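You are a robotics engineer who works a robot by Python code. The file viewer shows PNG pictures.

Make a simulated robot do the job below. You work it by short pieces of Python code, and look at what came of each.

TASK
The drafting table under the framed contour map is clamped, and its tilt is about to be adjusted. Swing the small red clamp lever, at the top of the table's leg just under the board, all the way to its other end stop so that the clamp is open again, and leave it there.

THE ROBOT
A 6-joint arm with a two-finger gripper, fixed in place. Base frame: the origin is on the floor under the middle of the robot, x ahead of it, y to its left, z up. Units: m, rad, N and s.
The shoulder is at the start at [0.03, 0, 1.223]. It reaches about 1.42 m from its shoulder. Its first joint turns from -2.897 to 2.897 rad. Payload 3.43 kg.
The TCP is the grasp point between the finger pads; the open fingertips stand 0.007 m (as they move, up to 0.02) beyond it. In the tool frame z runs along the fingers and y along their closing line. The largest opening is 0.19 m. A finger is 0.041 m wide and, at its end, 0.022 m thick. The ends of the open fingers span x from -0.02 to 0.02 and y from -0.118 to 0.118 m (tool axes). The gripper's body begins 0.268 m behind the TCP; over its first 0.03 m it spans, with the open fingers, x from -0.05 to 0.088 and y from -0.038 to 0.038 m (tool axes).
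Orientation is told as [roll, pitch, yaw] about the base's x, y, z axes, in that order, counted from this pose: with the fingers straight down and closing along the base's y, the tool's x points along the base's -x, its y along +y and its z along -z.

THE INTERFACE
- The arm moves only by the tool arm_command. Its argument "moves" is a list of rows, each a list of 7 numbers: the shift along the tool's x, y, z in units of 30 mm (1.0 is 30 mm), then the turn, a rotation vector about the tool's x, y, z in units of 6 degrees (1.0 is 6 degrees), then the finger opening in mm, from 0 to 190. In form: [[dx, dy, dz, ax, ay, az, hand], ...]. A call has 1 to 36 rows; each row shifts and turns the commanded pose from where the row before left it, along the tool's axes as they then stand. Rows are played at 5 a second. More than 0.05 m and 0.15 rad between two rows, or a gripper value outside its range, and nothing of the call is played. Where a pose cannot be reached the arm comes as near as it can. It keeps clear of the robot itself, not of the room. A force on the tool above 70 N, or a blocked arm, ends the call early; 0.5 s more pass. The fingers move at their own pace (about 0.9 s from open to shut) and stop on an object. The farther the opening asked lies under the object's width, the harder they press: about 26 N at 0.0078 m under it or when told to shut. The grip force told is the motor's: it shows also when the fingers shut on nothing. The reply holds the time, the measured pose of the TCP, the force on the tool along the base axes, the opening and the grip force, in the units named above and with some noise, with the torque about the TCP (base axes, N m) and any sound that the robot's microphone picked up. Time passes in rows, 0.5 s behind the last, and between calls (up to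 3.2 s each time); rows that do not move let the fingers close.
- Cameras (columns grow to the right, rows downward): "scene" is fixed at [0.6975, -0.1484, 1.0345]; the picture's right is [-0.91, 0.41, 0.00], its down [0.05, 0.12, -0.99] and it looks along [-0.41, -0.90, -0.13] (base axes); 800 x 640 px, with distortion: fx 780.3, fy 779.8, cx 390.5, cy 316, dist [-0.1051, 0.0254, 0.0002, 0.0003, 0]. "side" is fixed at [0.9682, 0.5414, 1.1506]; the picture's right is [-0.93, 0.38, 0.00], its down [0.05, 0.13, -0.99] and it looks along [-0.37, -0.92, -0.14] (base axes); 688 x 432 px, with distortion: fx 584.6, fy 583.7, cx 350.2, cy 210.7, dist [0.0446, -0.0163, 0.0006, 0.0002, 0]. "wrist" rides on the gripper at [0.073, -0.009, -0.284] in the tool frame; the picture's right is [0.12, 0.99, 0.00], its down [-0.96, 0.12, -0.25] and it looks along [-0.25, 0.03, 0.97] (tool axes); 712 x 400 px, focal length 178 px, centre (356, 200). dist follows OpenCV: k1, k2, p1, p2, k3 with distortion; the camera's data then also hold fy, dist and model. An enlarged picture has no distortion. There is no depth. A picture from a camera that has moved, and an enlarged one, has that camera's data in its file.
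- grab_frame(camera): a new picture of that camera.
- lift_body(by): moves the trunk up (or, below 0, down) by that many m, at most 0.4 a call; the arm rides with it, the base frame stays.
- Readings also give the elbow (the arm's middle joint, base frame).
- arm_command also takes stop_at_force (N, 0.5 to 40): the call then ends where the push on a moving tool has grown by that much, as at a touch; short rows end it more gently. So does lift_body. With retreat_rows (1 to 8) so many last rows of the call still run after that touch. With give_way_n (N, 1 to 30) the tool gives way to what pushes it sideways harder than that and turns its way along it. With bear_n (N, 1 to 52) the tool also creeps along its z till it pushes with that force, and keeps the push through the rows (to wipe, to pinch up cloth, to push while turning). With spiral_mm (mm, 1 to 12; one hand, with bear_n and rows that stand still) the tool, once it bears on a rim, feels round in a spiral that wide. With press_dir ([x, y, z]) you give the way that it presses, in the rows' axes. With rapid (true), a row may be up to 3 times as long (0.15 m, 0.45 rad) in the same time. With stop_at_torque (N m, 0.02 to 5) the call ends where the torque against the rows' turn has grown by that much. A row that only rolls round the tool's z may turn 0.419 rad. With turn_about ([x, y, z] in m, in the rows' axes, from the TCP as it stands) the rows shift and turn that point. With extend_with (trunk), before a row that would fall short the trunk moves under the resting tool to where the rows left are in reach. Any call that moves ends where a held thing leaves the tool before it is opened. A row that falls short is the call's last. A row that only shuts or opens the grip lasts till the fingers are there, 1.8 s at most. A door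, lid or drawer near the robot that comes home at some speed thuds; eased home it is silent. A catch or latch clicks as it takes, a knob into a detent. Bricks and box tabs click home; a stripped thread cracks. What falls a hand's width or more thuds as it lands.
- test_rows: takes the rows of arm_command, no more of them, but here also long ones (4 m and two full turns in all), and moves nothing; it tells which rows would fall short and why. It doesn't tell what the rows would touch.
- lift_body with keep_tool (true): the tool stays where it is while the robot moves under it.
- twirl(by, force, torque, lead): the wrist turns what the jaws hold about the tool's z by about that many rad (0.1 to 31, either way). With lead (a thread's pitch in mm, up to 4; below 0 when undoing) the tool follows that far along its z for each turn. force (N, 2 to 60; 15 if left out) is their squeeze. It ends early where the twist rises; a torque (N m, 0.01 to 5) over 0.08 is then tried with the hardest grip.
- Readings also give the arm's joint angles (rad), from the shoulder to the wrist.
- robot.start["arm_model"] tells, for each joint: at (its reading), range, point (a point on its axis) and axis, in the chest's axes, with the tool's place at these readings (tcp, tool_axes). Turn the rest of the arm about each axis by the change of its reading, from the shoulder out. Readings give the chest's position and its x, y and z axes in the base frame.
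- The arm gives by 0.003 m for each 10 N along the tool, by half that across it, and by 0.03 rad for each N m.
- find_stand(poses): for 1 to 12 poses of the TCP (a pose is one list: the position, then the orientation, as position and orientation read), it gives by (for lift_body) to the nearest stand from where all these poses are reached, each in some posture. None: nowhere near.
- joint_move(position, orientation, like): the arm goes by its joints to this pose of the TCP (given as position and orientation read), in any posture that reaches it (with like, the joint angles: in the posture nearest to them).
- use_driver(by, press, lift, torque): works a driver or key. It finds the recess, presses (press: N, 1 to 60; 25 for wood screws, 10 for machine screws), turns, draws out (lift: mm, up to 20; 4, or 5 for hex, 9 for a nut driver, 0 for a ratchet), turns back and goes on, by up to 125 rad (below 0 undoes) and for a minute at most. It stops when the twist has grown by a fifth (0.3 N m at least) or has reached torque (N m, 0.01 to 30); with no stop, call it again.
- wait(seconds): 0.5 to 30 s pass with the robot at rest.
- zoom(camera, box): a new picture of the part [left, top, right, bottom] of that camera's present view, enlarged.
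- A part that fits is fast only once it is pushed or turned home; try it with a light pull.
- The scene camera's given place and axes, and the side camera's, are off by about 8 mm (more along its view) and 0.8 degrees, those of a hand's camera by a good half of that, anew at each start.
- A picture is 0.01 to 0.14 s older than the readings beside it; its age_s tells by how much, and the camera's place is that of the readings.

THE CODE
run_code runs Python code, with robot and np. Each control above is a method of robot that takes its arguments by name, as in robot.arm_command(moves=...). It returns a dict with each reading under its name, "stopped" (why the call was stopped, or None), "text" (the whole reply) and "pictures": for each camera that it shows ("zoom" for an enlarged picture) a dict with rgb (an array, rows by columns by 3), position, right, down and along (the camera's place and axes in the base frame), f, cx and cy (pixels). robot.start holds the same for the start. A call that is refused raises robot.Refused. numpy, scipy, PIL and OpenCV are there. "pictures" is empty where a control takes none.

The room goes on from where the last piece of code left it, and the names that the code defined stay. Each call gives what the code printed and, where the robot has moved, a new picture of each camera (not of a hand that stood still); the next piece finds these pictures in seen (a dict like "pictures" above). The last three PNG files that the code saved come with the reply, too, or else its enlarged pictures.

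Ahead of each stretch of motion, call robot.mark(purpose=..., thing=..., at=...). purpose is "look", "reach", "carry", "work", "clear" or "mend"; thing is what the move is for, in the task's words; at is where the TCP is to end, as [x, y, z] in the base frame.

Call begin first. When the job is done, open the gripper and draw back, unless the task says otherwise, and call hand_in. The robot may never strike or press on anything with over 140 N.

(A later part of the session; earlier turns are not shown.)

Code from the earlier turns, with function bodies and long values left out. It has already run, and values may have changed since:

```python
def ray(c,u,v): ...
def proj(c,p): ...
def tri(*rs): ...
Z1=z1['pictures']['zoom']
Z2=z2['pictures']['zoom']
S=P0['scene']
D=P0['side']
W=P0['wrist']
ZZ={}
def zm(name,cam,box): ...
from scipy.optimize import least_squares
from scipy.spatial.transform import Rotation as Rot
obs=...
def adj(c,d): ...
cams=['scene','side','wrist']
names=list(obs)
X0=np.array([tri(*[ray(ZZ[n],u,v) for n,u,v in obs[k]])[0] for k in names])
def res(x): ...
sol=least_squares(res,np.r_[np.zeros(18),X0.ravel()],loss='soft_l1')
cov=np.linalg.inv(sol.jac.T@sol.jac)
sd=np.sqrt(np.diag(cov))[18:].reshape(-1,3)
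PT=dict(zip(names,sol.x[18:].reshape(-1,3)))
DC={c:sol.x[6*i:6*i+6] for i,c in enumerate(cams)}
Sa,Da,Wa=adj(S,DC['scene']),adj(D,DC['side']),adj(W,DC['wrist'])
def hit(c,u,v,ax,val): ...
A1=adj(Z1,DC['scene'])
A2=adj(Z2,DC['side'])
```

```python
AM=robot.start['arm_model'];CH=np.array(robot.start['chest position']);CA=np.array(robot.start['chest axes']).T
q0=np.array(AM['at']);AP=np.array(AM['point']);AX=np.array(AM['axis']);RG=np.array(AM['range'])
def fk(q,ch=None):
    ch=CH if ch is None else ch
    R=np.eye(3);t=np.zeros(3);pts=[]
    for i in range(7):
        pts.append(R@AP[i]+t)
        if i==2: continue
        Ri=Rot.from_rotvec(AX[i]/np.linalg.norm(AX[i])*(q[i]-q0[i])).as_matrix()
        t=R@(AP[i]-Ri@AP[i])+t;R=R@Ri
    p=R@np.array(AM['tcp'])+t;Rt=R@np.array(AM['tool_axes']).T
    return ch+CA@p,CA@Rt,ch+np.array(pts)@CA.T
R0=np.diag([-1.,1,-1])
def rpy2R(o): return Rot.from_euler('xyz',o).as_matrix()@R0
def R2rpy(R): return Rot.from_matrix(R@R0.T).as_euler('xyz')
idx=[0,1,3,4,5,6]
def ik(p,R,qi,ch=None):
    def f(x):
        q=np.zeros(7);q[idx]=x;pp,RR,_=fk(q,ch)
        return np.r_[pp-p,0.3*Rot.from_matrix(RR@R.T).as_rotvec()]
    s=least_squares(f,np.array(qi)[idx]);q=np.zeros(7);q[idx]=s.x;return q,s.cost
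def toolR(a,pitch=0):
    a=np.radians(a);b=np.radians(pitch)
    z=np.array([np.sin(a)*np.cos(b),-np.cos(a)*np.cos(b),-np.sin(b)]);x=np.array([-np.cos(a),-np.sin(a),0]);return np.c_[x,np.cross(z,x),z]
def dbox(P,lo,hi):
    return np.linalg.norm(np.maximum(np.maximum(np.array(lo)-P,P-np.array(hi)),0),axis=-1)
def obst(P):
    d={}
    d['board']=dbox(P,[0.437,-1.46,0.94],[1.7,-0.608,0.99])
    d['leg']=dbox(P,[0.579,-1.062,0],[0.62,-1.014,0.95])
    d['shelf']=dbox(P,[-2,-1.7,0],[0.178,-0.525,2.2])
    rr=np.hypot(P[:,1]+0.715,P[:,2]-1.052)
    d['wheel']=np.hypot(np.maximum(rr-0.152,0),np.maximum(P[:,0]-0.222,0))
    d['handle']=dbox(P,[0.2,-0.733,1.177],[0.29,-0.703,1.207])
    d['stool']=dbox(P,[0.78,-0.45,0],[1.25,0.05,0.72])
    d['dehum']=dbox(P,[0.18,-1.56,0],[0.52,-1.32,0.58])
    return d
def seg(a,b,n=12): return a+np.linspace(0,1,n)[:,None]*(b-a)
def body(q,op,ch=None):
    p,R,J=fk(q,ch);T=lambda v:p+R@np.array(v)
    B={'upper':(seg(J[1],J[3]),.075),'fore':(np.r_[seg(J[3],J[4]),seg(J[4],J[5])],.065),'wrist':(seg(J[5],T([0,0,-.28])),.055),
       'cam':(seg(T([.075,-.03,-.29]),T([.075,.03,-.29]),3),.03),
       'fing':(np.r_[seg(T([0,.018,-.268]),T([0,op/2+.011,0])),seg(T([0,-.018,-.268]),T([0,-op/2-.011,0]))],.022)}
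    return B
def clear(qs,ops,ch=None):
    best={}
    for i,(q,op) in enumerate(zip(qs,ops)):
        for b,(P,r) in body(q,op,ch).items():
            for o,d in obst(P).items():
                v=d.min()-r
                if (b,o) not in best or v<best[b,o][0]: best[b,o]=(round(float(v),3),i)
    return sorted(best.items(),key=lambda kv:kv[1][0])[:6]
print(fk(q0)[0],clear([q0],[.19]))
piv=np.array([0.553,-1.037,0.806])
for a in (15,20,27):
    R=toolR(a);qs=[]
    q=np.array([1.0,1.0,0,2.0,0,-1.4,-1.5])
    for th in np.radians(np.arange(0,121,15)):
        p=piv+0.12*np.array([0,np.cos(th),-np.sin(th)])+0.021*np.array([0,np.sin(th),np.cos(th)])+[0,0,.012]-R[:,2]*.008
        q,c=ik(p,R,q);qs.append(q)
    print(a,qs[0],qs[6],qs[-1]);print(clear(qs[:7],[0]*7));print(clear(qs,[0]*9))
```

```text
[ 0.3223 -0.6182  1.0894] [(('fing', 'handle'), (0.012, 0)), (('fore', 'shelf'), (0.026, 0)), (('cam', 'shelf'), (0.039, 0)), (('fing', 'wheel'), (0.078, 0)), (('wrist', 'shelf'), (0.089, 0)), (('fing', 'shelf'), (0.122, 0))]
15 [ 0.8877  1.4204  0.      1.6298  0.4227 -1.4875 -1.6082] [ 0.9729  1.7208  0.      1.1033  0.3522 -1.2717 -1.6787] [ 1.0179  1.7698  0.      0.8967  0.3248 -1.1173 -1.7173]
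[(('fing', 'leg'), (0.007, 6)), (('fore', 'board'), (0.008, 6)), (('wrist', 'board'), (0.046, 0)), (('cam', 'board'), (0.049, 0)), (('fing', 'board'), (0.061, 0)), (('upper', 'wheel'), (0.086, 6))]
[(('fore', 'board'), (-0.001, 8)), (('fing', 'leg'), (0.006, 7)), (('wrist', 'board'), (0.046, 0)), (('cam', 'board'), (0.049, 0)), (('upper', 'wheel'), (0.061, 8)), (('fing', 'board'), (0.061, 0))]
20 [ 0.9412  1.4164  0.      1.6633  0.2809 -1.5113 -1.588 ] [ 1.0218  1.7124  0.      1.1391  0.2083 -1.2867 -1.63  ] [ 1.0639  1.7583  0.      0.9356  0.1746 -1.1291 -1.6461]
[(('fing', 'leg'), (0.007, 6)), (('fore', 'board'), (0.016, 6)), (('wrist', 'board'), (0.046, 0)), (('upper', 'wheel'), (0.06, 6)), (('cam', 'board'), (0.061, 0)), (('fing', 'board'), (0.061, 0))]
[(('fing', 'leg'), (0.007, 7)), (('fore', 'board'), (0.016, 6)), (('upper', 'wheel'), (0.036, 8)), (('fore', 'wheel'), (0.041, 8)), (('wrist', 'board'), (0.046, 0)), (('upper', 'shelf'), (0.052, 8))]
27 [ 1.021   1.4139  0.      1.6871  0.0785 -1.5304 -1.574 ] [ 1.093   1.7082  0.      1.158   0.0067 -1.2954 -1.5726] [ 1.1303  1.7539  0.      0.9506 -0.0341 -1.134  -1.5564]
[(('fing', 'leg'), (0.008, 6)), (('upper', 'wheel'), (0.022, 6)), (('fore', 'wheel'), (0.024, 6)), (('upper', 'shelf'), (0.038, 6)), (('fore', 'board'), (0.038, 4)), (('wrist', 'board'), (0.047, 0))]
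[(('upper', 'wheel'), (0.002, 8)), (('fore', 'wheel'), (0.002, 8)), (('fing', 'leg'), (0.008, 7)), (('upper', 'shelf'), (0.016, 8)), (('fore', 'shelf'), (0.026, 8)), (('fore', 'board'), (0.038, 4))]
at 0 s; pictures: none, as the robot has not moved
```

```python
def arcp(th,R,r=0.12): return piv+r*np.array([0,np.cos(th),-np.sin(th)])+0.021*np.array([0,np.sin(th),np.cos(th)])+[0,0,.012]-R[:,2]*.008
for dz in (-0.1,-0.19):
  ch=CH+[0,0,dz]
  for a,pt in ((15,0),(20,0),(25,0),(20,-8),(20,-15)):
    R=toolR(a,pt);qs=[]
    q=np.array([1.0,1.0,0,2.0,0,-1.4,-1.5])
    for th in np.radians(np.arange(0,121,15)):
        q,c=ik(arcp(th,R),R,q,ch);qs.append(q)
    print(dz,a,pt,qs[0],qs[6],'elbow',fk(qs[6],ch)[2][3]);print('   ',clear(qs[:7],[0]*7,ch)[1:]);print('   ',clear(qs,[0]*9,ch)[1:4])
```

```text
-0.1 15 0 [ 0.8877  1.249   0.      1.7649  0.4242 -1.4544 -1.6232] [ 0.9729  1.5332  0.      1.3272  0.3485 -1.3058 -1.6657] elbow [ 0.3521 -0.4731  1.0987]
    [(('fing', 'leg'), (0.007, 6)), (('wrist', 'board'), (0.046, 0)), (('cam', 'board'), (0.049, 0)), (('fing', 'board'), (0.061, 0)), (('upper', 'wheel'), (0.086, 6))]
    [(('fing', 'leg'), (0.006, 7)), (('wrist', 'board'), (0.046, 0)), (('cam', 'board'), (0.049, 0))]
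-0.1 20 0 [ 0.9412  1.2442  0.      1.7982  0.2817 -1.4756 -1.5983] [ 1.0218  1.5264  0.      1.3587  0.2064 -1.3196 -1.6228] elbow [ 0.3288 -0.4883  1.1026]
    [(('fore', 'board'), (0.009, 6)), (('wrist', 'board'), (0.046, 0)), (('upper', 'wheel'), (0.059, 6)), (('cam', 'board'), (0.061, 0)), (('fing', 'board'), (0.061, 0))]
    [(('fore', 'board'), (0.008, 7)), (('upper', 'wheel'), (0.033, 8)), (('fore', 'wheel'), (0.041, 8))]
-0.1 25 0 [ 0.9978  1.2416  0.      1.818   0.137  -1.4896 -1.582 ] [ 1.0725  1.5232  0.      1.3739  0.0637 -1.3269 -1.5862] elbow [ 0.3037 -0.5029  1.1044]
    [(('fore', 'board'), (0.028, 5)), (('upper', 'wheel'), (0.03, 6)), (('fore', 'wheel'), (0.036, 6)), (('wrist', 'board'), (0.046, 0)), (('upper', 'shelf'), (0.047, 6))]
    [(('fing', 'leg'), (0.007, 7)), (('fore', 'wheel'), (0.013, 8)), (('upper', 'shelf'), (0.027, 8))]
-0.1 20 -8 [ 0.9429  1.3466  0.      1.7134  0.2764 -1.632  -1.5933] [ 1.0229  1.6364  0.      1.2247  0.1986 -1.4354 -1.626 ] elbow [ 0.3253 -0.4839  1.0399]
    [(('fore', 'board'), (0.026, 6)), (('upper', 'wheel'), (0.055, 6)), (('fore', 'wheel'), (0.065, 6)), (('fing', 'board'), (0.069, 0)), (('upper', 'shelf'), (0.072, 6))]
    [(('fore', 'board'), (0.026, 6)), (('upper', 'wheel'), (0.034, 8)), (('fore', 'wheel'), (0.044, 8))]
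-0.1 20 -15 [ 0.9473  1.4372  0.      1.6117  0.2688 -1.7433 -1.5963] [ 1.0256  1.7441  0.      1.0609  0.1896 -1.5022 -1.6353] elbow [ 0.3177 -0.4743  0.9796]
    [(('fore', 'board'), (0.033, 0)), (('upper', 'wheel'), (0.063, 6)), (('fing', 'board'), (0.07, 0)), (('upper', 'shelf'), (0.072, 6)), (('fore', 'wheel'), (0.073, 6))]
    [(('fore', 'board'), (0.033, 0)), (('upper', 'shelf'), (0.05, 8)), (('upper', 'wheel'), (0.054, 8))]
-0.19 15 0 [ 0.8877  1.0967  0.      1.8518  0.4282 -1.3948 -1.6505] [ 0.9729  1.3779  0.      1.4745  0.3493 -1.2982 -1.6686] elbow [ 0.3503 -0.4704  1.0974]
    [(('fing', 'leg'), (0.007, 6)), (('wrist', 'board'), (0.046, 0)), (('cam', 'board'), (0.049, 0)), (('fing', 'board'), (0.061, 0)), (('upper', 'wheel'), (0.086, 6))]
    [(('fing', 'leg'), (0.006, 7)), (('wrist', 'board'), (0.046, 0)), (('cam', 'board'), (0.049, 0))]
-0.19 20 0 [ 0.9412  1.0905  0.      1.8853  0.2841 -1.4116 -1.6171] [ 1.0218  1.3713  0.      1.5044  0.2069 -1.3103 -1.6248] elbow [ 0.3268 -0.4851  1.1011]
    [(('fore', 'board'), (0.011, 6)), (('wrist', 'board'), (0.046, 0)), (('upper', 'wheel'), (0.059, 6)), (('cam', 'board'), (0.061, 0)), (('fing', 'board'), (0.061, 0))]
    [(('fore', 'board'), (0.009, 7)), (('upper', 'wheel'), (0.033, 8)), (('fore', 'wheel'), (0.041, 8))]
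-0.19 25 0 [ 0.9978  1.087   0.      1.9052  0.138  -1.4229 -1.5913] [ 1.0725  1.3682  0.      1.5189  0.0639 -1.3168 -1.5869] elbow [ 0.3018 -0.4993  1.1029]
    [(('upper', 'wheel'), (0.031, 6)), (('fore', 'board'), (0.031, 5)), (('fore', 'wheel'), (0.036, 6)), (('wrist', 'board'), (0.046, 0)), (('upper', 'shelf'), (0.047, 6))]
    [(('fing', 'leg'), (0.007, 7)), (('fore', 'wheel'), (0.013, 8)), (('upper', 'shelf'), (0.027, 8))]
-0.19 20 -8 [ 0.943   1.1925  0.      1.8217  0.2759 -1.5879 -1.6058] [ 1.0229  1.4745  0.      1.4013  0.1982 -1.4498 -1.6231] elbow [ 0.3284 -0.4889  1.0422]
    [(('fore', 'board'), (0.022, 6)), (('upper', 'wheel'), (0.055, 6)), (('fore', 'wheel'), (0.065, 6)), (('fing', 'board'), (0.069, 0)), (('upper', 'shelf'), (0.072, 6))]
    [(('fore', 'board'), (0.022, 6)), (('upper', 'wheel'), (0.032, 8)), (('fore', 'wheel'), (0.042, 8))]
-0.19 20 -15 [ 0.9473  1.2827  0.      1.7388  0.2676 -1.7169 -1.6036] [ 1.0256  1.5714  0.      1.2748  0.1892 -1.5427 -1.6275] elbow [ 0.3261 -0.4882  0.9869]
    [(('fore', 'board'), (0.033, 3)), (('upper', 'wheel'), (0.059, 6)), (('fore', 'wheel'), (0.069, 6)), (('fing', 'board'), (0.07, 0)), (('upper', 'shelf'), (0.071, 6))]
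    [(('fore', 'board'), (0.033, 3)), (('upper', 'wheel'), (0.042, 8)), (('upper', 'shelf'), (0.05, 8))]
at 0 s; pictures: none, as the robot has not moved
```

```python
J=fk(q0)[2]
def dl(o,d,a,b):
    e=(b-a)/np.linalg.norm(b-a);n=np.cross(d,e);n/=np.linalg.norm(n);t=np.linalg.lstsq(np.c_[d,-e],a-o,rcond=None)[0];return round(float((o-a)@n),3),t
for uv in ((600,22),(600,143),(540,52),(540,145),(640,2),(690,138)): print(uv,dl(*ray(Wa,*uv),J[1],J[2]))
def mincl(q,ch):
    c=[x for x in clear([q],[0],ch) if x[0]!=('fing','leg')][0];return c
for dz in (0,-0.15):
  ch=CH+[0,0,dz]
  for th in (0,45,90,115):
    out=[]
    for a in (0,10,15,20,25):
      for pt in (0,-10,-20,-30,-40):
        R=toolR(a,pt);q,c=ik(arcp(np.radians(th),R),R,np.array([1.0,1.4,0,1.5,0.3,-1.4,-1.6]),ch)
        if c<1e-8 and (q>=RG[:,0]-1e-6).all() and (q<=RG[:,1]+1e-6).all(): out.append((mincl(q,ch)[1][0],a,pt,mincl(q,ch)[0],round(q[1],2),round(q[3],2),round(q[5],2)))
    print(dz,th);[print('  ',o) for o in sorted(out,reverse=True)[:5]]
```

```text
(600, 22) (-0.213, array([ 1.1242, -0.5849]))
(600, 143) (0.193, array([ 1.0593, -0.5085]))
(540, 52) (-0.253, array([ 1.4454, -0.9378]))
(540, 145) (0.244, array([ 1.3683, -0.8548]))
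(640, 2) (-0.199, array([ 1.0113, -0.4557]))
(690, 138) (0.156, array([ 0.8669, -0.2769]))
0 0
   (0.076, 25, -40, ('fing', 'board'), np.float64(2.04), np.float64(0.6), np.float64(-1.77))
   (0.076, 20, -40, ('fing', 'board'), np.float64(2.05), np.float64(0.56), np.float64(-1.76))
   (0.073, 0, -30, ('fing', 'board'), np.float64(1.91), np.float64(0.76), np.float64(-1.73))
   (0.071, 0, -20, ('fing', 'board'), np.float64(1.73), np.float64(1.08), np.float64(-1.68))
   (0.07, 0, -10, ('fing', 'board'), np.float64(1.58), np.float64(1.3), np.float64(-1.56))
0 45
   (0.119, 0, -20, ('fore', 'board'), np.float64(1.96), np.float64(0.69), np.float64(-1.56))
   (0.085, 10, -20, ('fore', 'board'), np.float64(1.9), np.float64(0.9), np.float64(-1.62))
   (0.085, 0, -10, ('fore', 'board'), np.float64(1.77), np.float64(1.02), np.float64(-1.5))
   (0.074, 15, -20, ('fore', 'board'), np.float64(1.89), np.float64(0.97), np.float64(-1.65))
   (0.069, 20, -20, ('fore', 'board'), np.float64(1.88), np.float64(1.01), np.float64(-1.67))
0 90
   (0.102, 0, -10, ('fore', 'board'), np.float64(2.01), np.float64(0.47), np.float64(-1.25))
   (0.059, 10, -10, ('fore', 'board'), np.float64(1.91), np.float64(0.77), np.float64(-1.33))
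   (0.055, 20, -10, ('fore', 'board'), np.float64(1.88), np.float64(0.89), np.float64(-1.38))
   (0.052, 15, -10, ('fore', 'board'), np.float64(1.89), np.float64(0.84), np.float64(-1.36))
   (0.042, 25, -10, ('upper', 'wheel'), np.float64(1.87), np.float64(0.91), np.float64(-1.38))
0 115
   (0.077, 10, -10, ('fore', 'board'), np.float64(2.01), np.float64(0.46), np.float64(-1.14))
   (0.066, 15, -10, ('fore', 'board'), np.float64(1.97), np.float64(0.58), np.float64(-1.18))
   (0.054, 20, -10, ('upper', 'shelf'), np.float64(1.95), np.float64(0.65), np.float64(-1.2))
   (0.03, 25, -10, ('upper', 'shelf'), np.float64(1.94), np.float64(0.67), np.float64(-1.21))
   (0.025, 0, 0, ('fore', 'board'), np.float64(1.86), np.float64(0.62), np.float64(-1.08))
-0.15 0
   (0.076, 0, -40, ('fing', 'board'), np.float64(1.74), np.float64(0.92), np.float64(-1.89))
   (0.071, 0, -20, ('fing', 'board'), np.float64(1.45), np.float64(1.4), np.float64(-1.71))
   (0.07, 10, -40, ('fore', 'board'), np.float64(1.71), np.float64(1.06), np.float64(-1.93))
   (0.07, 0, -10, ('fing', 'board'), np.float64(1.32), np.float64(1.54), np.float64(-1.55))
   (0.07, 0, -30, ('fore', 'board'), np.float64(1.59), np.float64(1.2), np.float64(-1.83))
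-0.15 45
   (0.123, 10, -40, ('upper', 'shelf'), np.float64(1.95), np.float64(0.66), np.float64(-1.77))
   (0.122, 0, -30, ('fore', 'board'), np.float64(1.79), np.float64(0.9), np.float64(-1.75))
   (0.106, 15, -40, ('upper', 'shelf'), np.float64(1.92), np.float64(0.73), np.float64(-1.8))
   (0.093, 10, -30, ('fore', 'board'), np.float64(1.75), np.float64(1.06), np.float64(-1.8))
   (0.088, 20, -40, ('upper', 'shelf'), np.float64(1.91), np.float64(0.78), np.float64(-1.82))
-0.15 90
   (0.108, 0, -20, ('fore', 'board'), np.float64(1.81), np.float64(0.78), np.float64(-1.48))
   (0.106, 10, -30, ('upper', 'shelf'), np.float64(1.98), np.float64(0.51), np.float64(-1.5))
   (0.086, 15, -30, ('upper', 'shelf'), np.float64(1.95), np.float64(0.61), np.float64(-1.54))
   (0.078, 10, -20, ('fore', 'board'), np.float64(1.75), np.float64(0.97), np.float64(-1.53))
   (0.072, 15, -20, ('fore', 'board'), np.float64(1.73), np.float64(1.02), np.float64(-1.55))
-0.15 115
   (0.132, 0, -20, ('upper', 'shelf'), np.float64(1.92), np.float64(0.46), np.float64(-1.3))
   (0.09, 10, -20, ('fore', 'board'), np.float64(1.81), np.float64(0.75), np.float64(-1.39))
   (0.075, 15, -20, ('upper', 'shelf'), np.float64(1.79), np.float64(0.82), np.float64(-1.41))
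   (0.053, 20, -20, ('upper', 'shelf'), np.float64(1.78), np.float64(0.86), np.float64(-1.42))
   (0.041, 0, -10, ('fore', 'board'), np.float64(1.69), np.float64(0.87), np.float64(-1.29))
at 0 s; pictures: none, as the robot has not moved
```

```python
from scipy.interpolate import CubicSpline
from scipy.spatial.transform import RotationSpline, Slerp
def rows_from(p,R,poses,hands):
    rows=[]
    for (p2,R2),h in zip(poses,hands):
        d=R.T@(p2-p);w=Rot.from_matrix(R.T@R2).as_rotvec()
        rows.append([*(d/0.03),*(w/np.radians(6)),float(h)]);p,R=p2,R2
    return [[round(float(v),4) for v in r] for r in rows]
ps=np.array(robot.start['position']);Rs=rpy2R(robot.start['orientation'])
RW=toolR(8,-10)
def bez(C,t):
    C=[np.array(c,float) for c in C]
    while len(C)>1:C=[(1-t)*a+t*b for a,b in zip(C[:-1],C[1:])]
    return C[0]
Pend=np.array([0.533,-0.80,0.86])
N=28
u=np.linspace(0,1,N+1)[1:];s=0.5*u+0.5*(3*u**2-2*u**3)
C=[ps,[0.37,-0.50,1.06],[0.40,-0.42,0.86],[0.50,-0.56,0.80],Pend]
sl=Slerp([0,1],Rot.from_matrix([Rs,RW]))
def ss(x):x=np.clip(x,0,1);return 0.6*x+0.4*(3*x**2-2*x**3)
poses=[(bez(C,t),sl(ss(t/0.92)).as_matrix()) for t in s]
hands=[max(0,190-38*(i+1)) for i in range(N)]
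q=q0.copy();qs=[]
for p,R in poses:
    q,c=ik(p,R,q);qs.append(q);print(p,np.round(q,2),np.round(fk(q)[2][5],2))
ops=[max(0,.19-.025*i) for i in range(N)]
print(clear(qs,ops));print(clear(qs[3:],ops[3:]))
rows=rows_from(ps,Rs,poses,hands)
print(np.abs(np.diff(np.array(qs),axis=0)).max(0),max(np.linalg.norm(r[:3])*.03 for r in rows),max(np.linalg.norm(r[3:6])*.1047 for r in rows))
print(robot.test_rows(moves=rows)['text'])
```

```text
[ 0.3264 -0.6091  1.0861] [ 1.11  0.46  0.    1.73 -0.01  0.93 -1.11] [ 0.33 -0.6   1.5 ]
[ 0.3307 -0.5984  1.082 ] [ 1.09  0.43  0.    1.79 -0.03  0.87 -1.08] [ 0.33 -0.58  1.5 ]
[ 0.3355 -0.5867  1.0762] [ 1.07  0.41  0.    1.86 -0.05  0.8  -1.04] [ 0.33 -0.55  1.49]
[ 0.3408 -0.5743  1.0685] [ 1.04  0.38  0.    1.93 -0.09  0.72 -0.98] [ 0.34 -0.52  1.48]
[ 0.3465 -0.5616  1.0586] [ 1.    0.36  0.    2.01 -0.16  0.62 -0.89] [ 0.34 -0.48  1.47]
[ 0.3527 -0.5491  1.0467] [ 0.96  0.34  0.    2.09 -0.26  0.51 -0.75] [ 0.35 -0.45  1.45]
[ 0.3594 -0.5372  1.0329] [ 0.91  0.33  0.    2.18 -0.46  0.4  -0.52] [ 0.35 -0.41  1.43]
[ 0.3666 -0.5265  1.0173] [ 0.85  0.33  0.    2.27 -0.83  0.32 -0.1 ] [ 0.35 -0.37  1.4 ]
[ 0.3743 -0.5174  1.0002] [ 0.78  0.36  0.    2.35 -1.4   0.31  0.52] [ 0.36 -0.33  1.37]
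[ 0.3826 -0.5105  0.9822] [ 0.71  0.41  0.    2.43 -1.86  0.4   1.05] [ 0.36 -0.29  1.33]
[ 0.3914 -0.506   0.9636] [ 0.64  0.48  0.    2.49 -2.1   0.56  1.38] [ 0.37 -0.25  1.29]
[ 0.4008 -0.5045  0.9449] [ 0.57  0.58  0.    2.53 -2.21  0.75  1.59] [ 0.37 -0.22  1.25]
[ 0.4107 -0.5061  0.9266] [ 0.5   0.7   0.    2.55 -2.24  0.93  1.73] [ 0.38 -0.19  1.2 ]
[ 0.421  -0.5111  0.9093] [ 0.45  0.83  0.    2.55 -2.23  1.1   1.83] [ 0.39 -0.17  1.15]
[ 0.4316 -0.5196  0.8933] [ 0.41  0.95  0.    2.51 -2.21  1.24  1.9 ] [ 0.39 -0.16  1.09]
[ 0.4425 -0.5315  0.8791] [ 0.39  1.06  0.    2.46 -2.17  1.37  1.95] [ 0.4  -0.15  1.04]
[ 0.4534 -0.5466  0.8669] [ 0.39  1.16  0.    2.39 -2.14  1.47  1.96] [ 0.41 -0.15  1.  ]
[ 0.4641 -0.5648  0.857 ] [ 0.4   1.25  0.    2.32 -2.13  1.56  1.96] [ 0.42 -0.16  0.95]
[ 0.4746 -0.5856  0.8494] [ 0.42  1.32  0.    2.23 -2.13  1.65  1.94] [ 0.43 -0.18  0.91]
[ 0.4845 -0.6086  0.8441] [ 0.46  1.38  0.    2.15 -2.14  1.72  1.91] [ 0.43 -0.2   0.87]
[ 0.4938 -0.6333  0.8411] [ 0.49  1.43  0.    2.07 -2.16  1.77  1.87] [ 0.44 -0.22  0.84]
[ 0.5023 -0.659   0.8401] [ 0.54  1.46  0.    1.98 -2.2   1.82  1.82] [ 0.45 -0.25  0.82]
[ 0.5099 -0.6852  0.841 ] [ 0.58  1.49  0.    1.91 -2.24  1.85  1.78] [ 0.45 -0.28  0.8 ]
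[ 0.5165 -0.7112  0.8433] [ 0.62  1.51  0.    1.84 -2.29  1.86  1.73] [ 0.46 -0.3   0.78]
[ 0.5221 -0.7363  0.8468] [ 0.65  1.52  0.    1.79 -2.33  1.86  1.69] [ 0.47 -0.33  0.77]
[ 0.5266 -0.7599  0.851 ] [ 0.68  1.51  0.    1.75 -2.37  1.83  1.66] [ 0.47 -0.36  0.78]
[ 0.5302 -0.7813  0.8555] [ 0.7   1.5   0.    1.72 -2.4   1.81  1.63] [ 0.47 -0.38  0.78]
[ 0.533 -0.8    0.86 ] [ 0.72  1.5   0.    1.7  -2.43  1.78  1.6 ] [ 0.48 -0.4   0.79]
[(('fing', 'handle'), (0.02, 0)), (('fore', 'shelf'), (0.035, 0)), (('cam', 'shelf'), (0.043, 0)), (('fing', 'board'), (0.047, 27)), (('fing', 'wheel'), (0.082, 0)), (('wrist', 'shelf'), (0.093, 0))]
[(('fing', 'board'), (0.047, 24)), (('cam', 'shelf'), (0.055, 0)), (('fore', 'shelf'), (0.075, 0)), (('fing', 'handle'), (0.08, 0)), (('fing', 'wheel'), (0.096, 0)), (('wrist', 'board'), (0.097, 24))]
[0.0735 0.1268 0.     0.0878 0.5644 0.1832 0.6215] 0.027276176528245304 0.10163406105080965
every row is in reach
at 0 s; pictures: scene, wrist, side
```

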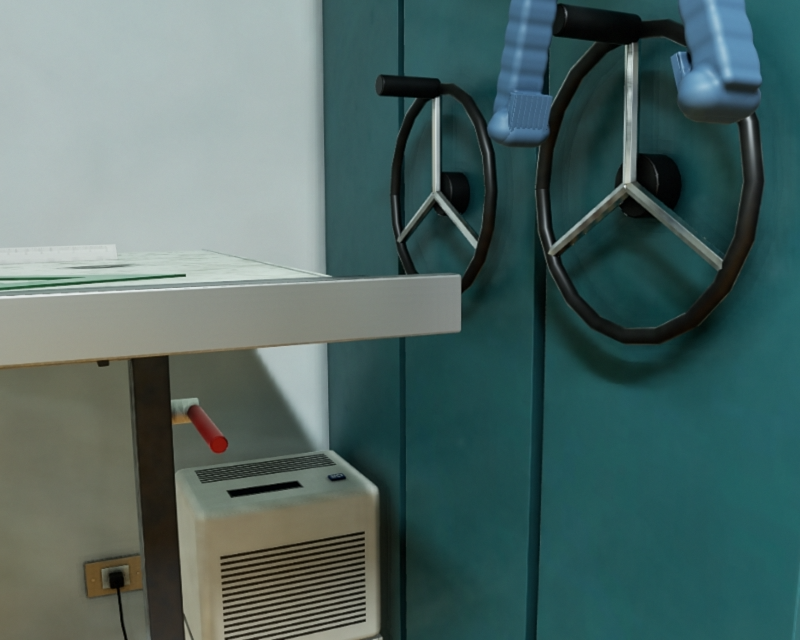

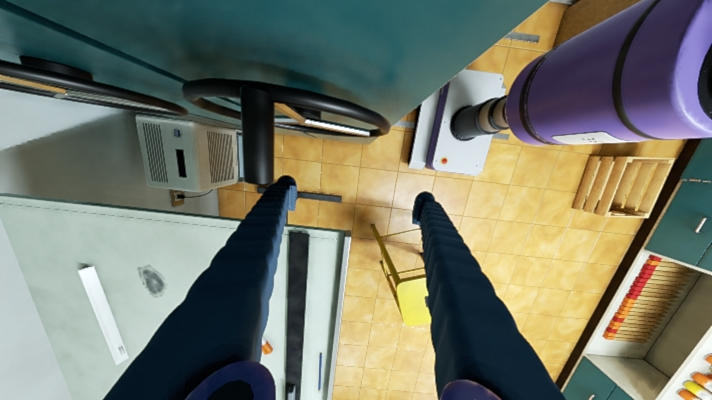

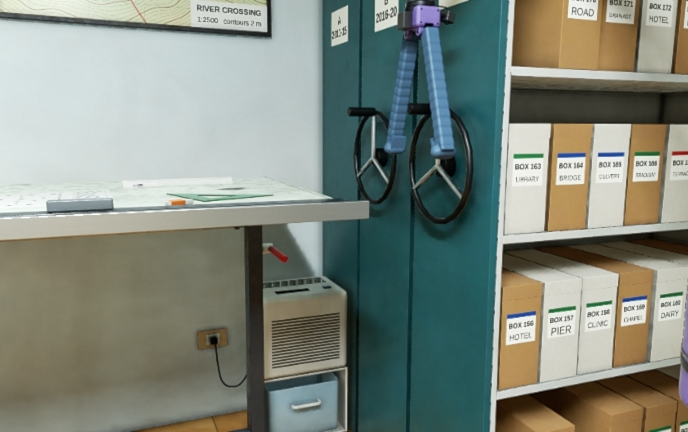

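```python
def mkpath(C,k,N=26):
    u=np.linspace(0,1,N+1)[1:];s=0.55*u+0.45*(3*u**2-2*u**3)
    out=[]
    for t in s:
        f=ss(t/0.95);R=sl(f).as_matrix()
        b=np.sin(np.pi*f**0.8)
        R=R@Rot.from_rotvec(R.T@np.cross(R[:,2],[-1,0,0])*np.radians(k)*b).as_matrix()
        out.append((bez(C,t),R))
    return out
Pend=np.array([0.533,-0.81,0.857])
for k in (10,15,20):
  for C in ([ps,[0.36,-0.53,1.05],[0.37,-0.47,0.84],[0.49,-0.62,0.81],Pend],):
    poses=mkpath(C,k);q=q0.copy();qs=[]
    for p,R in poses:
        q,c=ik(p,R,q);qs.append(q)
    qs=np.array(qs);N=len(qs);ops=[max(0,.19-.025*i) for i in range(N)]
    print(k,np.abs(np.diff(qs,axis=0)).max(0),'J4max',qs[:,3].max(),'J6min',qs[:,5].min(),qs[-1]);print(clear(qs[3:],ops[3:]));print(clear(qs[:3],ops[:3]))
```

```text
10 [0.0639 0.1095 0.     0.0755 0.3298 0.1437 0.402 ] J4max 2.3847182997150473 J6min 0.47945447910809336 [ 0.7372  1.5025  0.      1.6741 -2.4436  1.7723  1.5935]
[(('fing', 'board'), (0.041, 10)), (('cam', 'shelf'), (0.074, 0)), (('fing', 'handle'), (0.08, 0)), (('wrist', 'board'), (0.095, 22)), (('fing', 'wheel'), (0.095, 0)), (('fore', 'shelf'), (0.096, 0))]
[(('fing', 'handle'), (0.021, 0)), (('fore', 'shelf'), (0.041, 0)), (('cam', 'shelf'), (0.048, 0)), (('fing', 'wheel'), (0.082, 0)), (('wrist', 'shelf'), (0.098, 0)), (('fing', 'board'), (0.114, 2))]
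15 [0.0642 0.1014 0.     0.0686 0.2462 0.1261 0.3241] J4max 2.309350688319193 J6min 0.5811463045795277 [ 0.7372  1.5025  0.      1.6741 -2.4436  1.7723  1.5935]
[(('fing', 'board'), (0.041, 10)), (('fing', 'handle'), (0.081, 0)), (('cam', 'shelf'), (0.085, 0)), (('wrist', 'board'), (0.095, 22)), (('fing', 'wheel'), (0.095, 0)), (('cam', 'board'), (0.1, 22))]
[(('fing', 'handle'), (0.022, 0)), (('fore', 'shelf'), (0.044, 0)), (('cam', 'shelf'), (0.051, 0)), (('fing', 'wheel'), (0.082, 0)), (('wrist', 'shelf'), (0.101, 0)), (('fing', 'board'), (0.114, 2))]
20 [0.0646 0.094  0.     0.0623 0.1879 0.1164 0.2709] J4max 2.2301223179870004 J6min 0.6807631251439981 [ 0.7372  1.5025  0.      1.6741 -2.4436  1.7723  1.5935]
[(('fing', 'board'), (0.041, 10)), (('fing', 'handle'), (0.083, 0)), (('wrist', 'board'), (0.095, 22)), (('fing', 'wheel'), (0.095, 0)), (('cam', 'shelf'), (0.097, 0)), (('cam', 'board'), (0.1, 22))]
[(('fing', 'handle'), (0.022, 0)), (('fore', 'shelf'), (0.047, 0)), (('cam', 'shelf'), (0.054, 0)), (('fing', 'wheel'), (0.082, 0)), (('wrist', 'shelf'), (0.104, 0)), (('fing', 'board'), (0.114, 2))]
at 0 s; pictures: none, as the robot has not moved
```

```python
C=[ps,[0.36,-0.52,1.05],[0.37,-0.455,0.84],[0.49,-0.62,0.81],Pend]
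poses=mkpath(C,20,26)
hands=[max(0,190-38*(i+1)) for i in range(26)]
rows=rows_from(ps,Rs,poses,hands)
t=robot.test_rows(moves=rows)['text'];print(t)
if 'every row is in reach' in t:
    robot.mark(purpose="reach",thing="red clamp lever",at=Pend.tolist())
    r=robot.arm_command(moves=rows);print(r['text'])
```

```text
every row is in reach
clock: 6.3
position: [0.5359, -0.8087, 0.8556]
orientation: [-1.744, -0.002, 0.139]
ft_force: [0.5, 0.6, 0.8]
ft_torque: [0.02, -0.02, 0.0]
opening: 0.0
grip_force: 24.6
joint angles: [0.733, 1.503, 0.0, 1.672, -2.44, 1.77, 1.595]
elbow: [0.4553, -0.3849, 1.2143]
joints allow a turn about the tool's z of: [1.396, -4.538]
trunk travel left (down, up): [-0.2, 0.24]
chest position: [0.0015, -0.0008, 1.2208]
chest axes: [[1.0, 0.0, -0.0008], [0.0, 1.0, 0.0], [0.0008, 0.0, 1.0]]
at 6 s; pictures: scene, wrist, side
```

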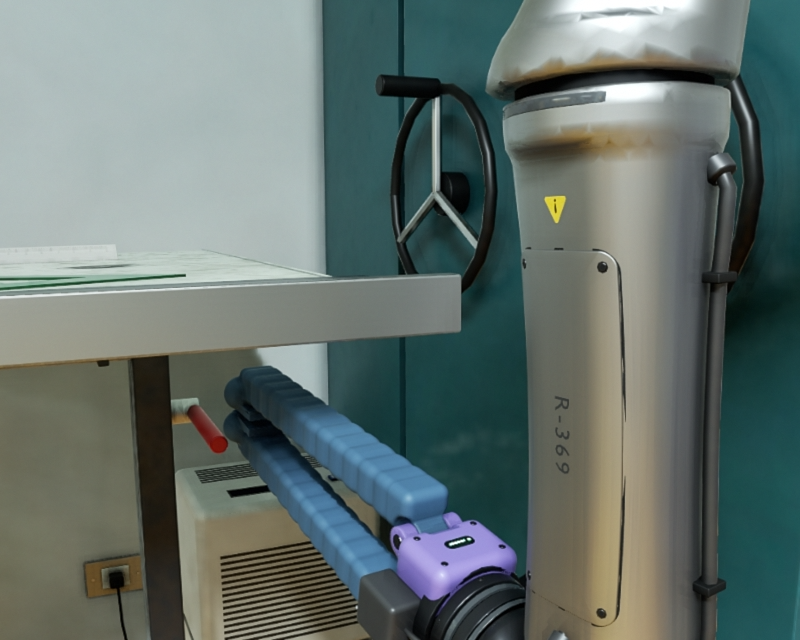

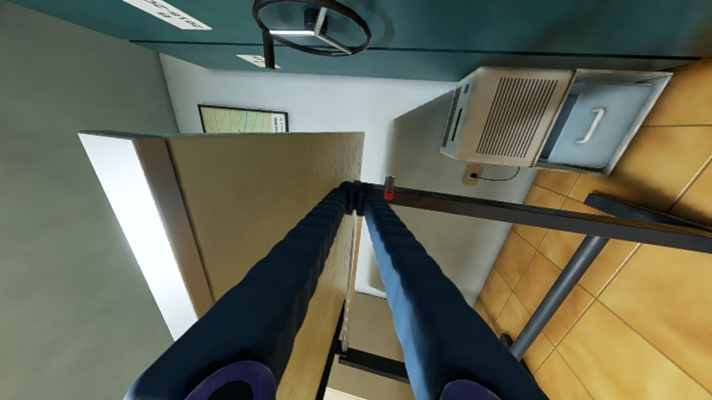

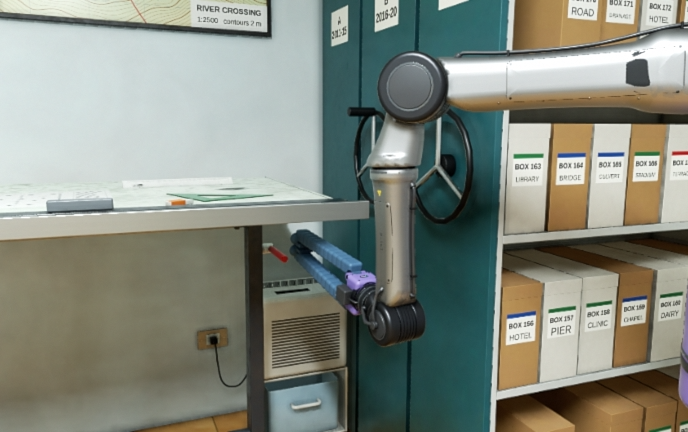

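```python
r1=r
zm('w2','wrist',[310,150,440,225])
zm('s2','scene',[150,350,300,470])
zm('d2','side',[235,215,345,285])
```

```text
w2 (400, 712, 3)
s2 (640, 800, 3)
d2 (433, 688, 3)
at 6 s; pictures: 021_zoom.png, 022_zoom.png, 023_zoom.png
```

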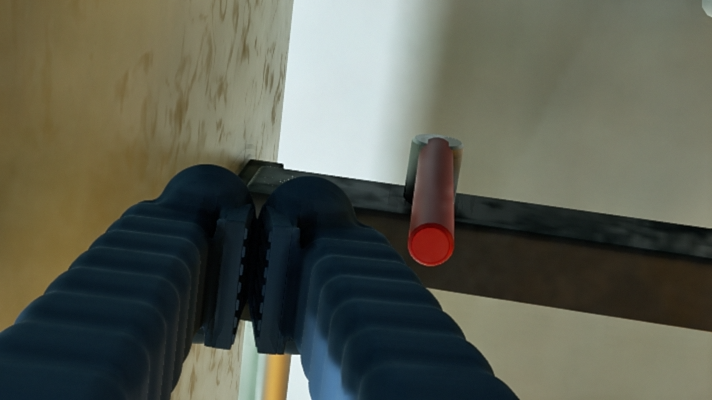

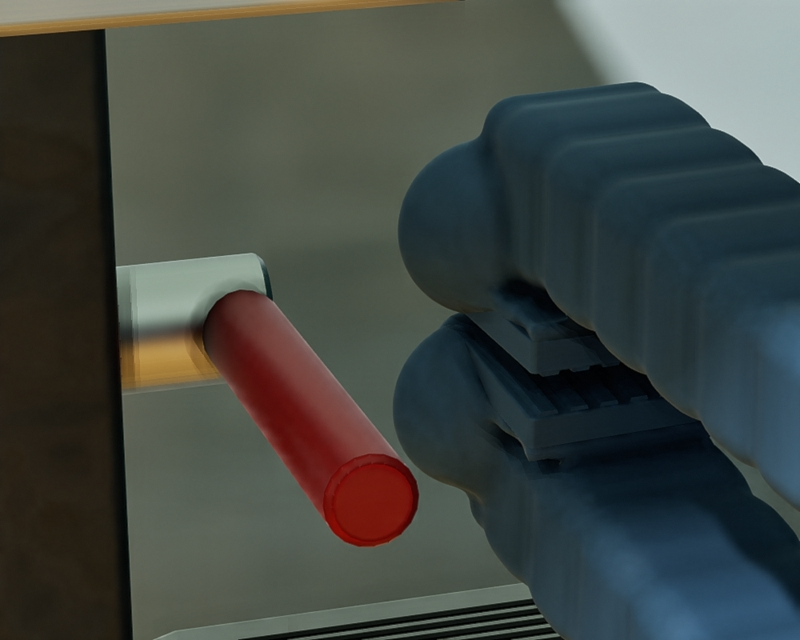

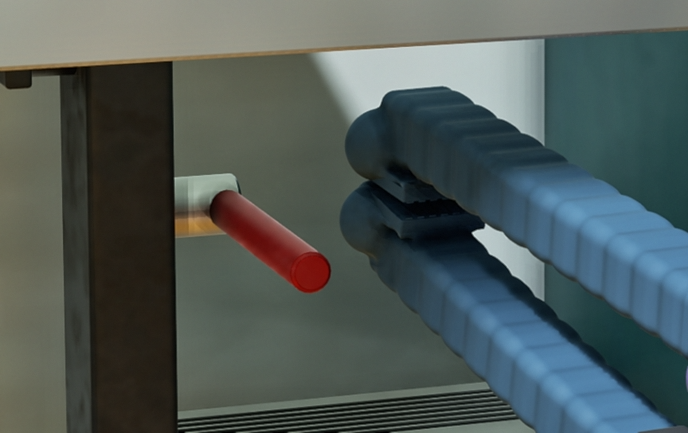

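```python
zm('w2_deh','wrist',[420,55,640,190])
zm('w2_wh','wrist',[180,0,420,140])
zm('w2_lev','wrist',[360,170,420,210])
```

```text
w2_deh (400, 712, 3)
w2_wh (400, 712, 3)
w2_lev (400, 712, 3)
at 6 s; pictures: 024_zoom.png, 025_zoom.png, 026_zoom.png
```

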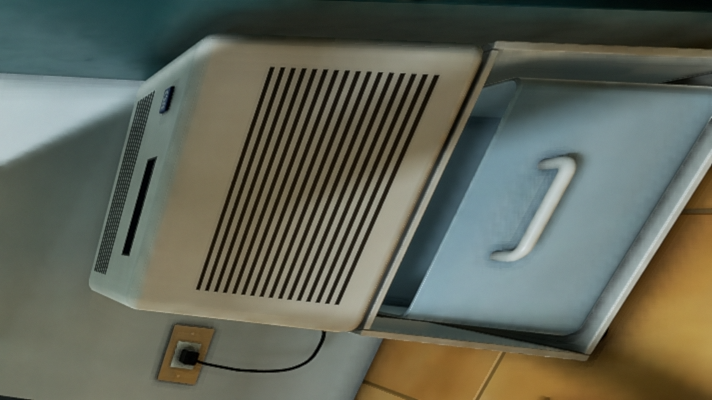

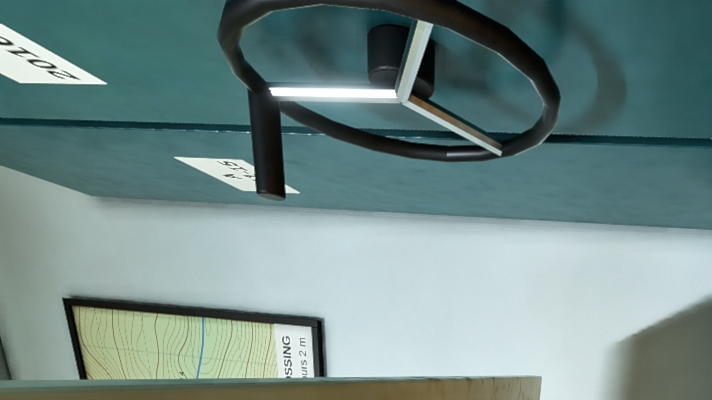

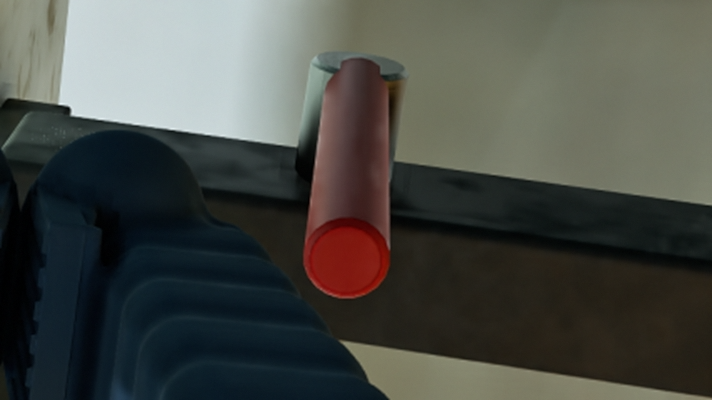

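```python
obs2={k:list(v) for k,v in obs.items()}
obs2['corT']=obs2['corT'][:2]+[('w_wh',382,366)]
obs2['padL']=obs2['padL'][:2]
del obs2['hanB'],obs2['hubtop']
obs2['gTL'].append(('w2_deh',196,289));obs2['gTR'].append(('w2_deh',270,67));obs2['gBL'].append(('w2_deh',339,305));obs2['gBR'].append(('w2_deh',439,75))
obs2['btn'].append(('w2_deh',165,99));obs2['hubA'].append(('w2_wh',402,99));obs2['hanA'].append(('w2_wh',271,195))
obs2['tip'].append(('w2_lev',347,259))
obs2['bU']=[('s2',486,228),('d2',388,146)];obs2['bL']=[('s2',478,405),('d2',383,222)]
obs2['root'].append(('w2_lev',357,100))
names=list(obs2)
def adjz(n,dc):
    z=ZZ[n];d=dc[z['cam']]
    if z['cam']=='wrist':
        Rt=rpy2R(r1['orientation']) if n.startswith('w2') else Rs
        d=np.r_[Rt@d[:3],Rt@d[3:]]
    return adj(z,d)
X0=np.array([PT[k] if k in PT else [0.55,-0.81,0.856] for k in names])
def res(x):
    dc={c:x[6*i:6*i+6] for i,c in enumerate(cams)};X=x[18:].reshape(-1,3);r=[]
    C={n:adjz(n,dc) for n in ZZ}
    for k,p in zip(names,X):
        for n,u,v in obs2[k]: r+=list((proj(C[n],p)-[u,v])/(6 if (k=='root' and n=='w2_lev') else 3 if k in('bU','bL') else 1.2))
    for c in cams:
        s=0.55 if c=='wrist' else 1
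        r+=list(dc[c][:3]/(0.007*s))+list(dc[c][3:]/(0.010*s))
    P=dict(zip(names,X))
    r+=[(P['gTL'][2]-P['gTR'][2])/.001,(P['gBL'][2]-P['gBR'][2])/.001,(P['dFL'][2]-P['dFR'][2])/.001,(P['tBL'][2]-P['tBR'][2])/.001,(P['hubA'][2]-P['hubB'][2])/.002]
    r+=list((P['gTL']-P['gBL'])[:2]/.001)+list((P['gTR']-P['gBR'])[:2]/.001)
    r+=[(P['padL'][2]-P['padR'][2])/.001,((P['padL'][0]+P['padR'][0])/2-0.3227)/.001]
    Rt=rpy2R(r1['orientation']);r+=[(Rt.T@((P['bU']+P['bL'])/2-r1['position']))[1]/.001]
    return np.array(r)
sol=least_squares(res,np.r_[np.zeros(18),X0.ravel()],loss='soft_l1')
print(sol.cost);print(sol.x[:18].reshape(3,6))
cov=np.linalg.inv(sol.jac.T@sol.jac);sd=np.sqrt(np.diag(cov))[18:].reshape(-1,3)
PT=dict(zip(names,sol.x[18:].reshape(-1,3)));DC={c:sol.x[6*i:6*i+6] for i,c in enumerate(cams)}
for k,s in zip(names,sd):
    if k in('tip','root','bU','bL','corT','corB','hubA','hanA','gTL','gBR'):print(k,PT[k],s,[np.round(proj(adjz(n,DC),PT[k])-[u,v],1).tolist() for n,u,v in obs2[k]])
Rt=rpy2R(r1['orientation']);pt=np.array(r1['position'])
for k in('bU','bL'):print(k,Rt.T@(PT[k]-pt))
c=adjz('w2',DC)
for uv in((205,212),(309,224)):
    o,d=ray(c,*uv);o=Rt.T@(o-pt);d=Rt.T@d
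    for z in(0.0,0.005):print(o+d*(z-o[2])/d[2])
print(ZZ['s2']['f'],ZZ['w2']['f'],ZZ['w2_lev']['f'])
c=adjz('w2_lev',DC)
print('hub end centre',tri(ray(c,359,66),ray(adjz('s_lev',DC),421,262)))
A1=adjz('s_lev',DC);A2=adjz('d_lev',DC)
for nm,a,b in (('leg FR',(274,200),(298,170)),('leg FL',(80,200),(212,170))):
    o1,d1=ray(A1,*a);o2,d2=ray(A2,*b)
    t=np.linalg.solve(np.c_[d1[:2],-d2[:2]],(o2-o1)[:2]);print(nm,o1+d1*t[0])
o1,d1=ray(A1,274,200);o2,d2=ray(c,450,222);t=np.linalg.solve(np.c_[d1[:2],-d2[:2]],(o2-o1)[:2]);print('leg FR w',o1+d1*t[0])
```

```text
15.185231898461836
[[-0.0036 -0.0075 -0.0055  0.0039 -0.0086  0.0062]
 [ 0.0001  0.0035  0.0011  0.0061  0.0054 -0.0082]
 [ 0.0006 -0.0007  0.0005  0.0001 -0.      0.003 ]]
gTL [ 0.4727 -1.3308  0.4828] [0.0023 0.0041 0.0033] [[0.1, 0.1], [0.2, -0.3], [0.2, 0.5], [-0.2, 0.4]]
gBR [ 0.2238 -1.3305  0.3136] [0.0026 0.0038 0.004 ] [[-0.5, -0.0], [0.1, -0.2], [0.3, -0.1]]
hubA [ 0.2072 -1.1054  1.0505] [0.003  0.0043 0.0019] [[-0.1, 0.7], [0.4, -0.4], [-0.1, 0.2]]
hanA [ 0.2873 -1.1018  1.1889] [0.0025 0.0037 0.0021] [[0.3, -0.1], [-0.3, 0.1], [0.1, 0.0]]
corT [ 0.4373 -0.6168  0.9845] [0.0019 0.0022 0.0014] [[-0.6, 0.1], [1.5, -0.1], [0.1, 0.0]]
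corB [ 0.4433 -0.605   0.9477] [0.0067 0.0127 0.0027] [[0.0, 0.1], [-0.0, -0.1]]
tip [ 0.5497 -0.8983  0.801 ] [0.0019 0.0022 0.0019] [[-0.2, -0.3], [0.6, 0.4], [0.1, 0.1]]
root [ 0.5505 -1.0335  0.8016] [0.0021 0.0041 0.0023] [[0.3, 0.1], [-0.8, 0.1], [-4.2, 0.1]]
bU [ 0.5482 -0.8007  0.8741] [0.0047 0.0185 0.0043] [[1.1, 0.7], [-4.3, -1.7]]
bL [ 0.546  -0.821   0.8389] [0.0042 0.0168 0.0046] [[1.3, 0.6], [-8.6, -1.2]]
bU [-0.0134 -0.0192 -0.003 ]
bL [-0.0082  0.0188  0.0105]
[ 0.0176 -0.0179  0.    ]
[ 0.0166 -0.018   0.005 ]
[0.0176 0.0141 0.    ]
[0.0166 0.0145 0.005 ]
4070.6 950.3 1781.8
hub end centre (array([ 0.5436, -1.0453,  0.801 ]), [0.0002, 0.0002], [0.52, 0.93])
leg FR [ 0.5776 -1.0215  0.8238]
leg FL [ 0.6163 -1.0229  0.8276]
leg FR w [ 0.5777 -1.0208  0.8239]
at 6 s; pictures: none, as the robot has not moved
```

```python
piv=np.array([0.550,-1.045,0.801]);RAD=0.120;XP=0.545
def arc(thd,R,r=RAD):
    th=np.radians(thd)
    B=piv+r*np.array([0,np.cos(th),-np.sin(th)])+0.0245*np.array([0,np.sin(th),np.cos(th)]);B[0]=XP
    return B-R@np.array([0,0.016,0.004])
def cur(r): return np.array(r['position']),rpy2R(r['orientation'])
# check the whole swing first
q=np.array(r1['joint angles']);qs=[]
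for th in range(0,116,10):
    q,c=ik(arc(th,RW),RW,q);qs.append(q);print(th,arc(th,RW),np.round(q,2),round(c,8),mincl(q,None))
p,R=cur(r1)
goal=arc(0,RW)+[0,0,0.026]
Cc=[p,[0.540,-0.85,goal[2]+0.002],goal]
poses=[(bez(Cc,t),RW) for t in (0.15,0.38,0.62,0.82,0.95,1.0)]
rows=rows_from(p,R,poses,[0]*6)
robot.mark(purpose="reach",thing="red clamp lever",at=goal.tolist())
r=robot.arm_command(moves=rows);print(goal);print(r['text'])
zm('s3','scene',[130,340,280,460]);zm('w3','wrist',[310,150,440,225])
```

```text
0 [ 0.5441 -0.9183  0.8406] [ 0.84  1.56  0.    1.42 -2.56  1.61  1.48] 0.0 (('fore', 'board'), (0.05, 0))
10 [ 0.5441 -0.9159  0.8194] [ 0.84  1.59  0.    1.38 -2.56  1.61  1.48] 0.0 (('fore', 'board'), (0.055, 0))
20 [ 0.5441 -0.9172  0.798 ] [ 0.84  1.63  0.    1.33 -2.56  1.6   1.47] 0.0 (('fore', 'board'), (0.058, 0))
30 [ 0.5441 -0.9222  0.7773] [ 0.85  1.67  0.    1.27 -2.57  1.58  1.46] 0.0 (('fore', 'board'), (0.059, 0))
40 [ 0.5441 -0.9307  0.7577] [ 0.86  1.72  0.    1.2  -2.58  1.56  1.45] 0.0 (('fore', 'board'), (0.058, 0))
50 [ 0.5441 -0.9424  0.7399] [ 0.87  1.76  0.    1.13 -2.59  1.53  1.43] 0.0 (('fore', 'board'), (0.058, 0))
60 [ 0.5441 -0.9571  0.7244] [ 0.88  1.8   0.    1.04 -2.6   1.49  1.41] 0.0 (('fore', 'board'), (0.056, 0))
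70 [ 0.5441 -0.9743  0.7117] [ 0.89  1.84  0.    0.95 -2.61  1.44  1.39] 0.0 (('fore', 'board'), (0.056, 0))
80 [ 0.5441 -0.9934  0.7021] [ 0.91  1.88  0.    0.84 -2.62  1.38  1.36] 0.0 (('fore', 'board'), (0.058, 0))
90 [ 0.5441 -1.0138  0.6961] [ 0.93  1.92  0.    0.73 -2.63  1.32  1.33] 0.0 (('fore', 'board'), (0.062, 0))
100 [ 0.5441 -1.0351  0.6936] [ 0.94  1.97  0.    0.6  -2.63  1.24  1.3 ] 0.0 (('fore', 'board'), (0.07, 0))
110 [ 0.5441 -1.0564  0.6949] [ 0.96  2.02  0.    0.45 -2.63  1.15  1.26] 0.0 (('fore', 'board'), (0.083, 0))
[ 0.5441 -0.9183  0.8666]
clock: 7.8
position: [0.5419, -0.9186, 0.8678]
orientation: [-1.748, 0.0, 0.135]
ft_force: [0.4, 0.4, -0.2]
ft_torque: [0.0, -0.01, 0.01]
opening: 0.0
grip_force: 24.6
joint angles: [0.845, 1.51, 0.0, 1.468, -2.562, 1.611, 1.482]
elbow: [0.4114, -0.4273, 1.2131]
joints allow a turn about the tool's z of: [1.396, -4.363]
trunk travel left (down, up): [-0.2, 0.24]
chest position: [0.0015, -0.0011, 1.2208]
chest axes: [[1.0, 0.0, -0.0007], [0.0, 1.0, 0.0002], [0.0007, -0.0002, 1.0]]
s3 (640, 800, 3)
w3 (400, 712, 3)
at 8 s; pictures: scene, wrist, side, 028_zoom.png, 029_zoom.png
```

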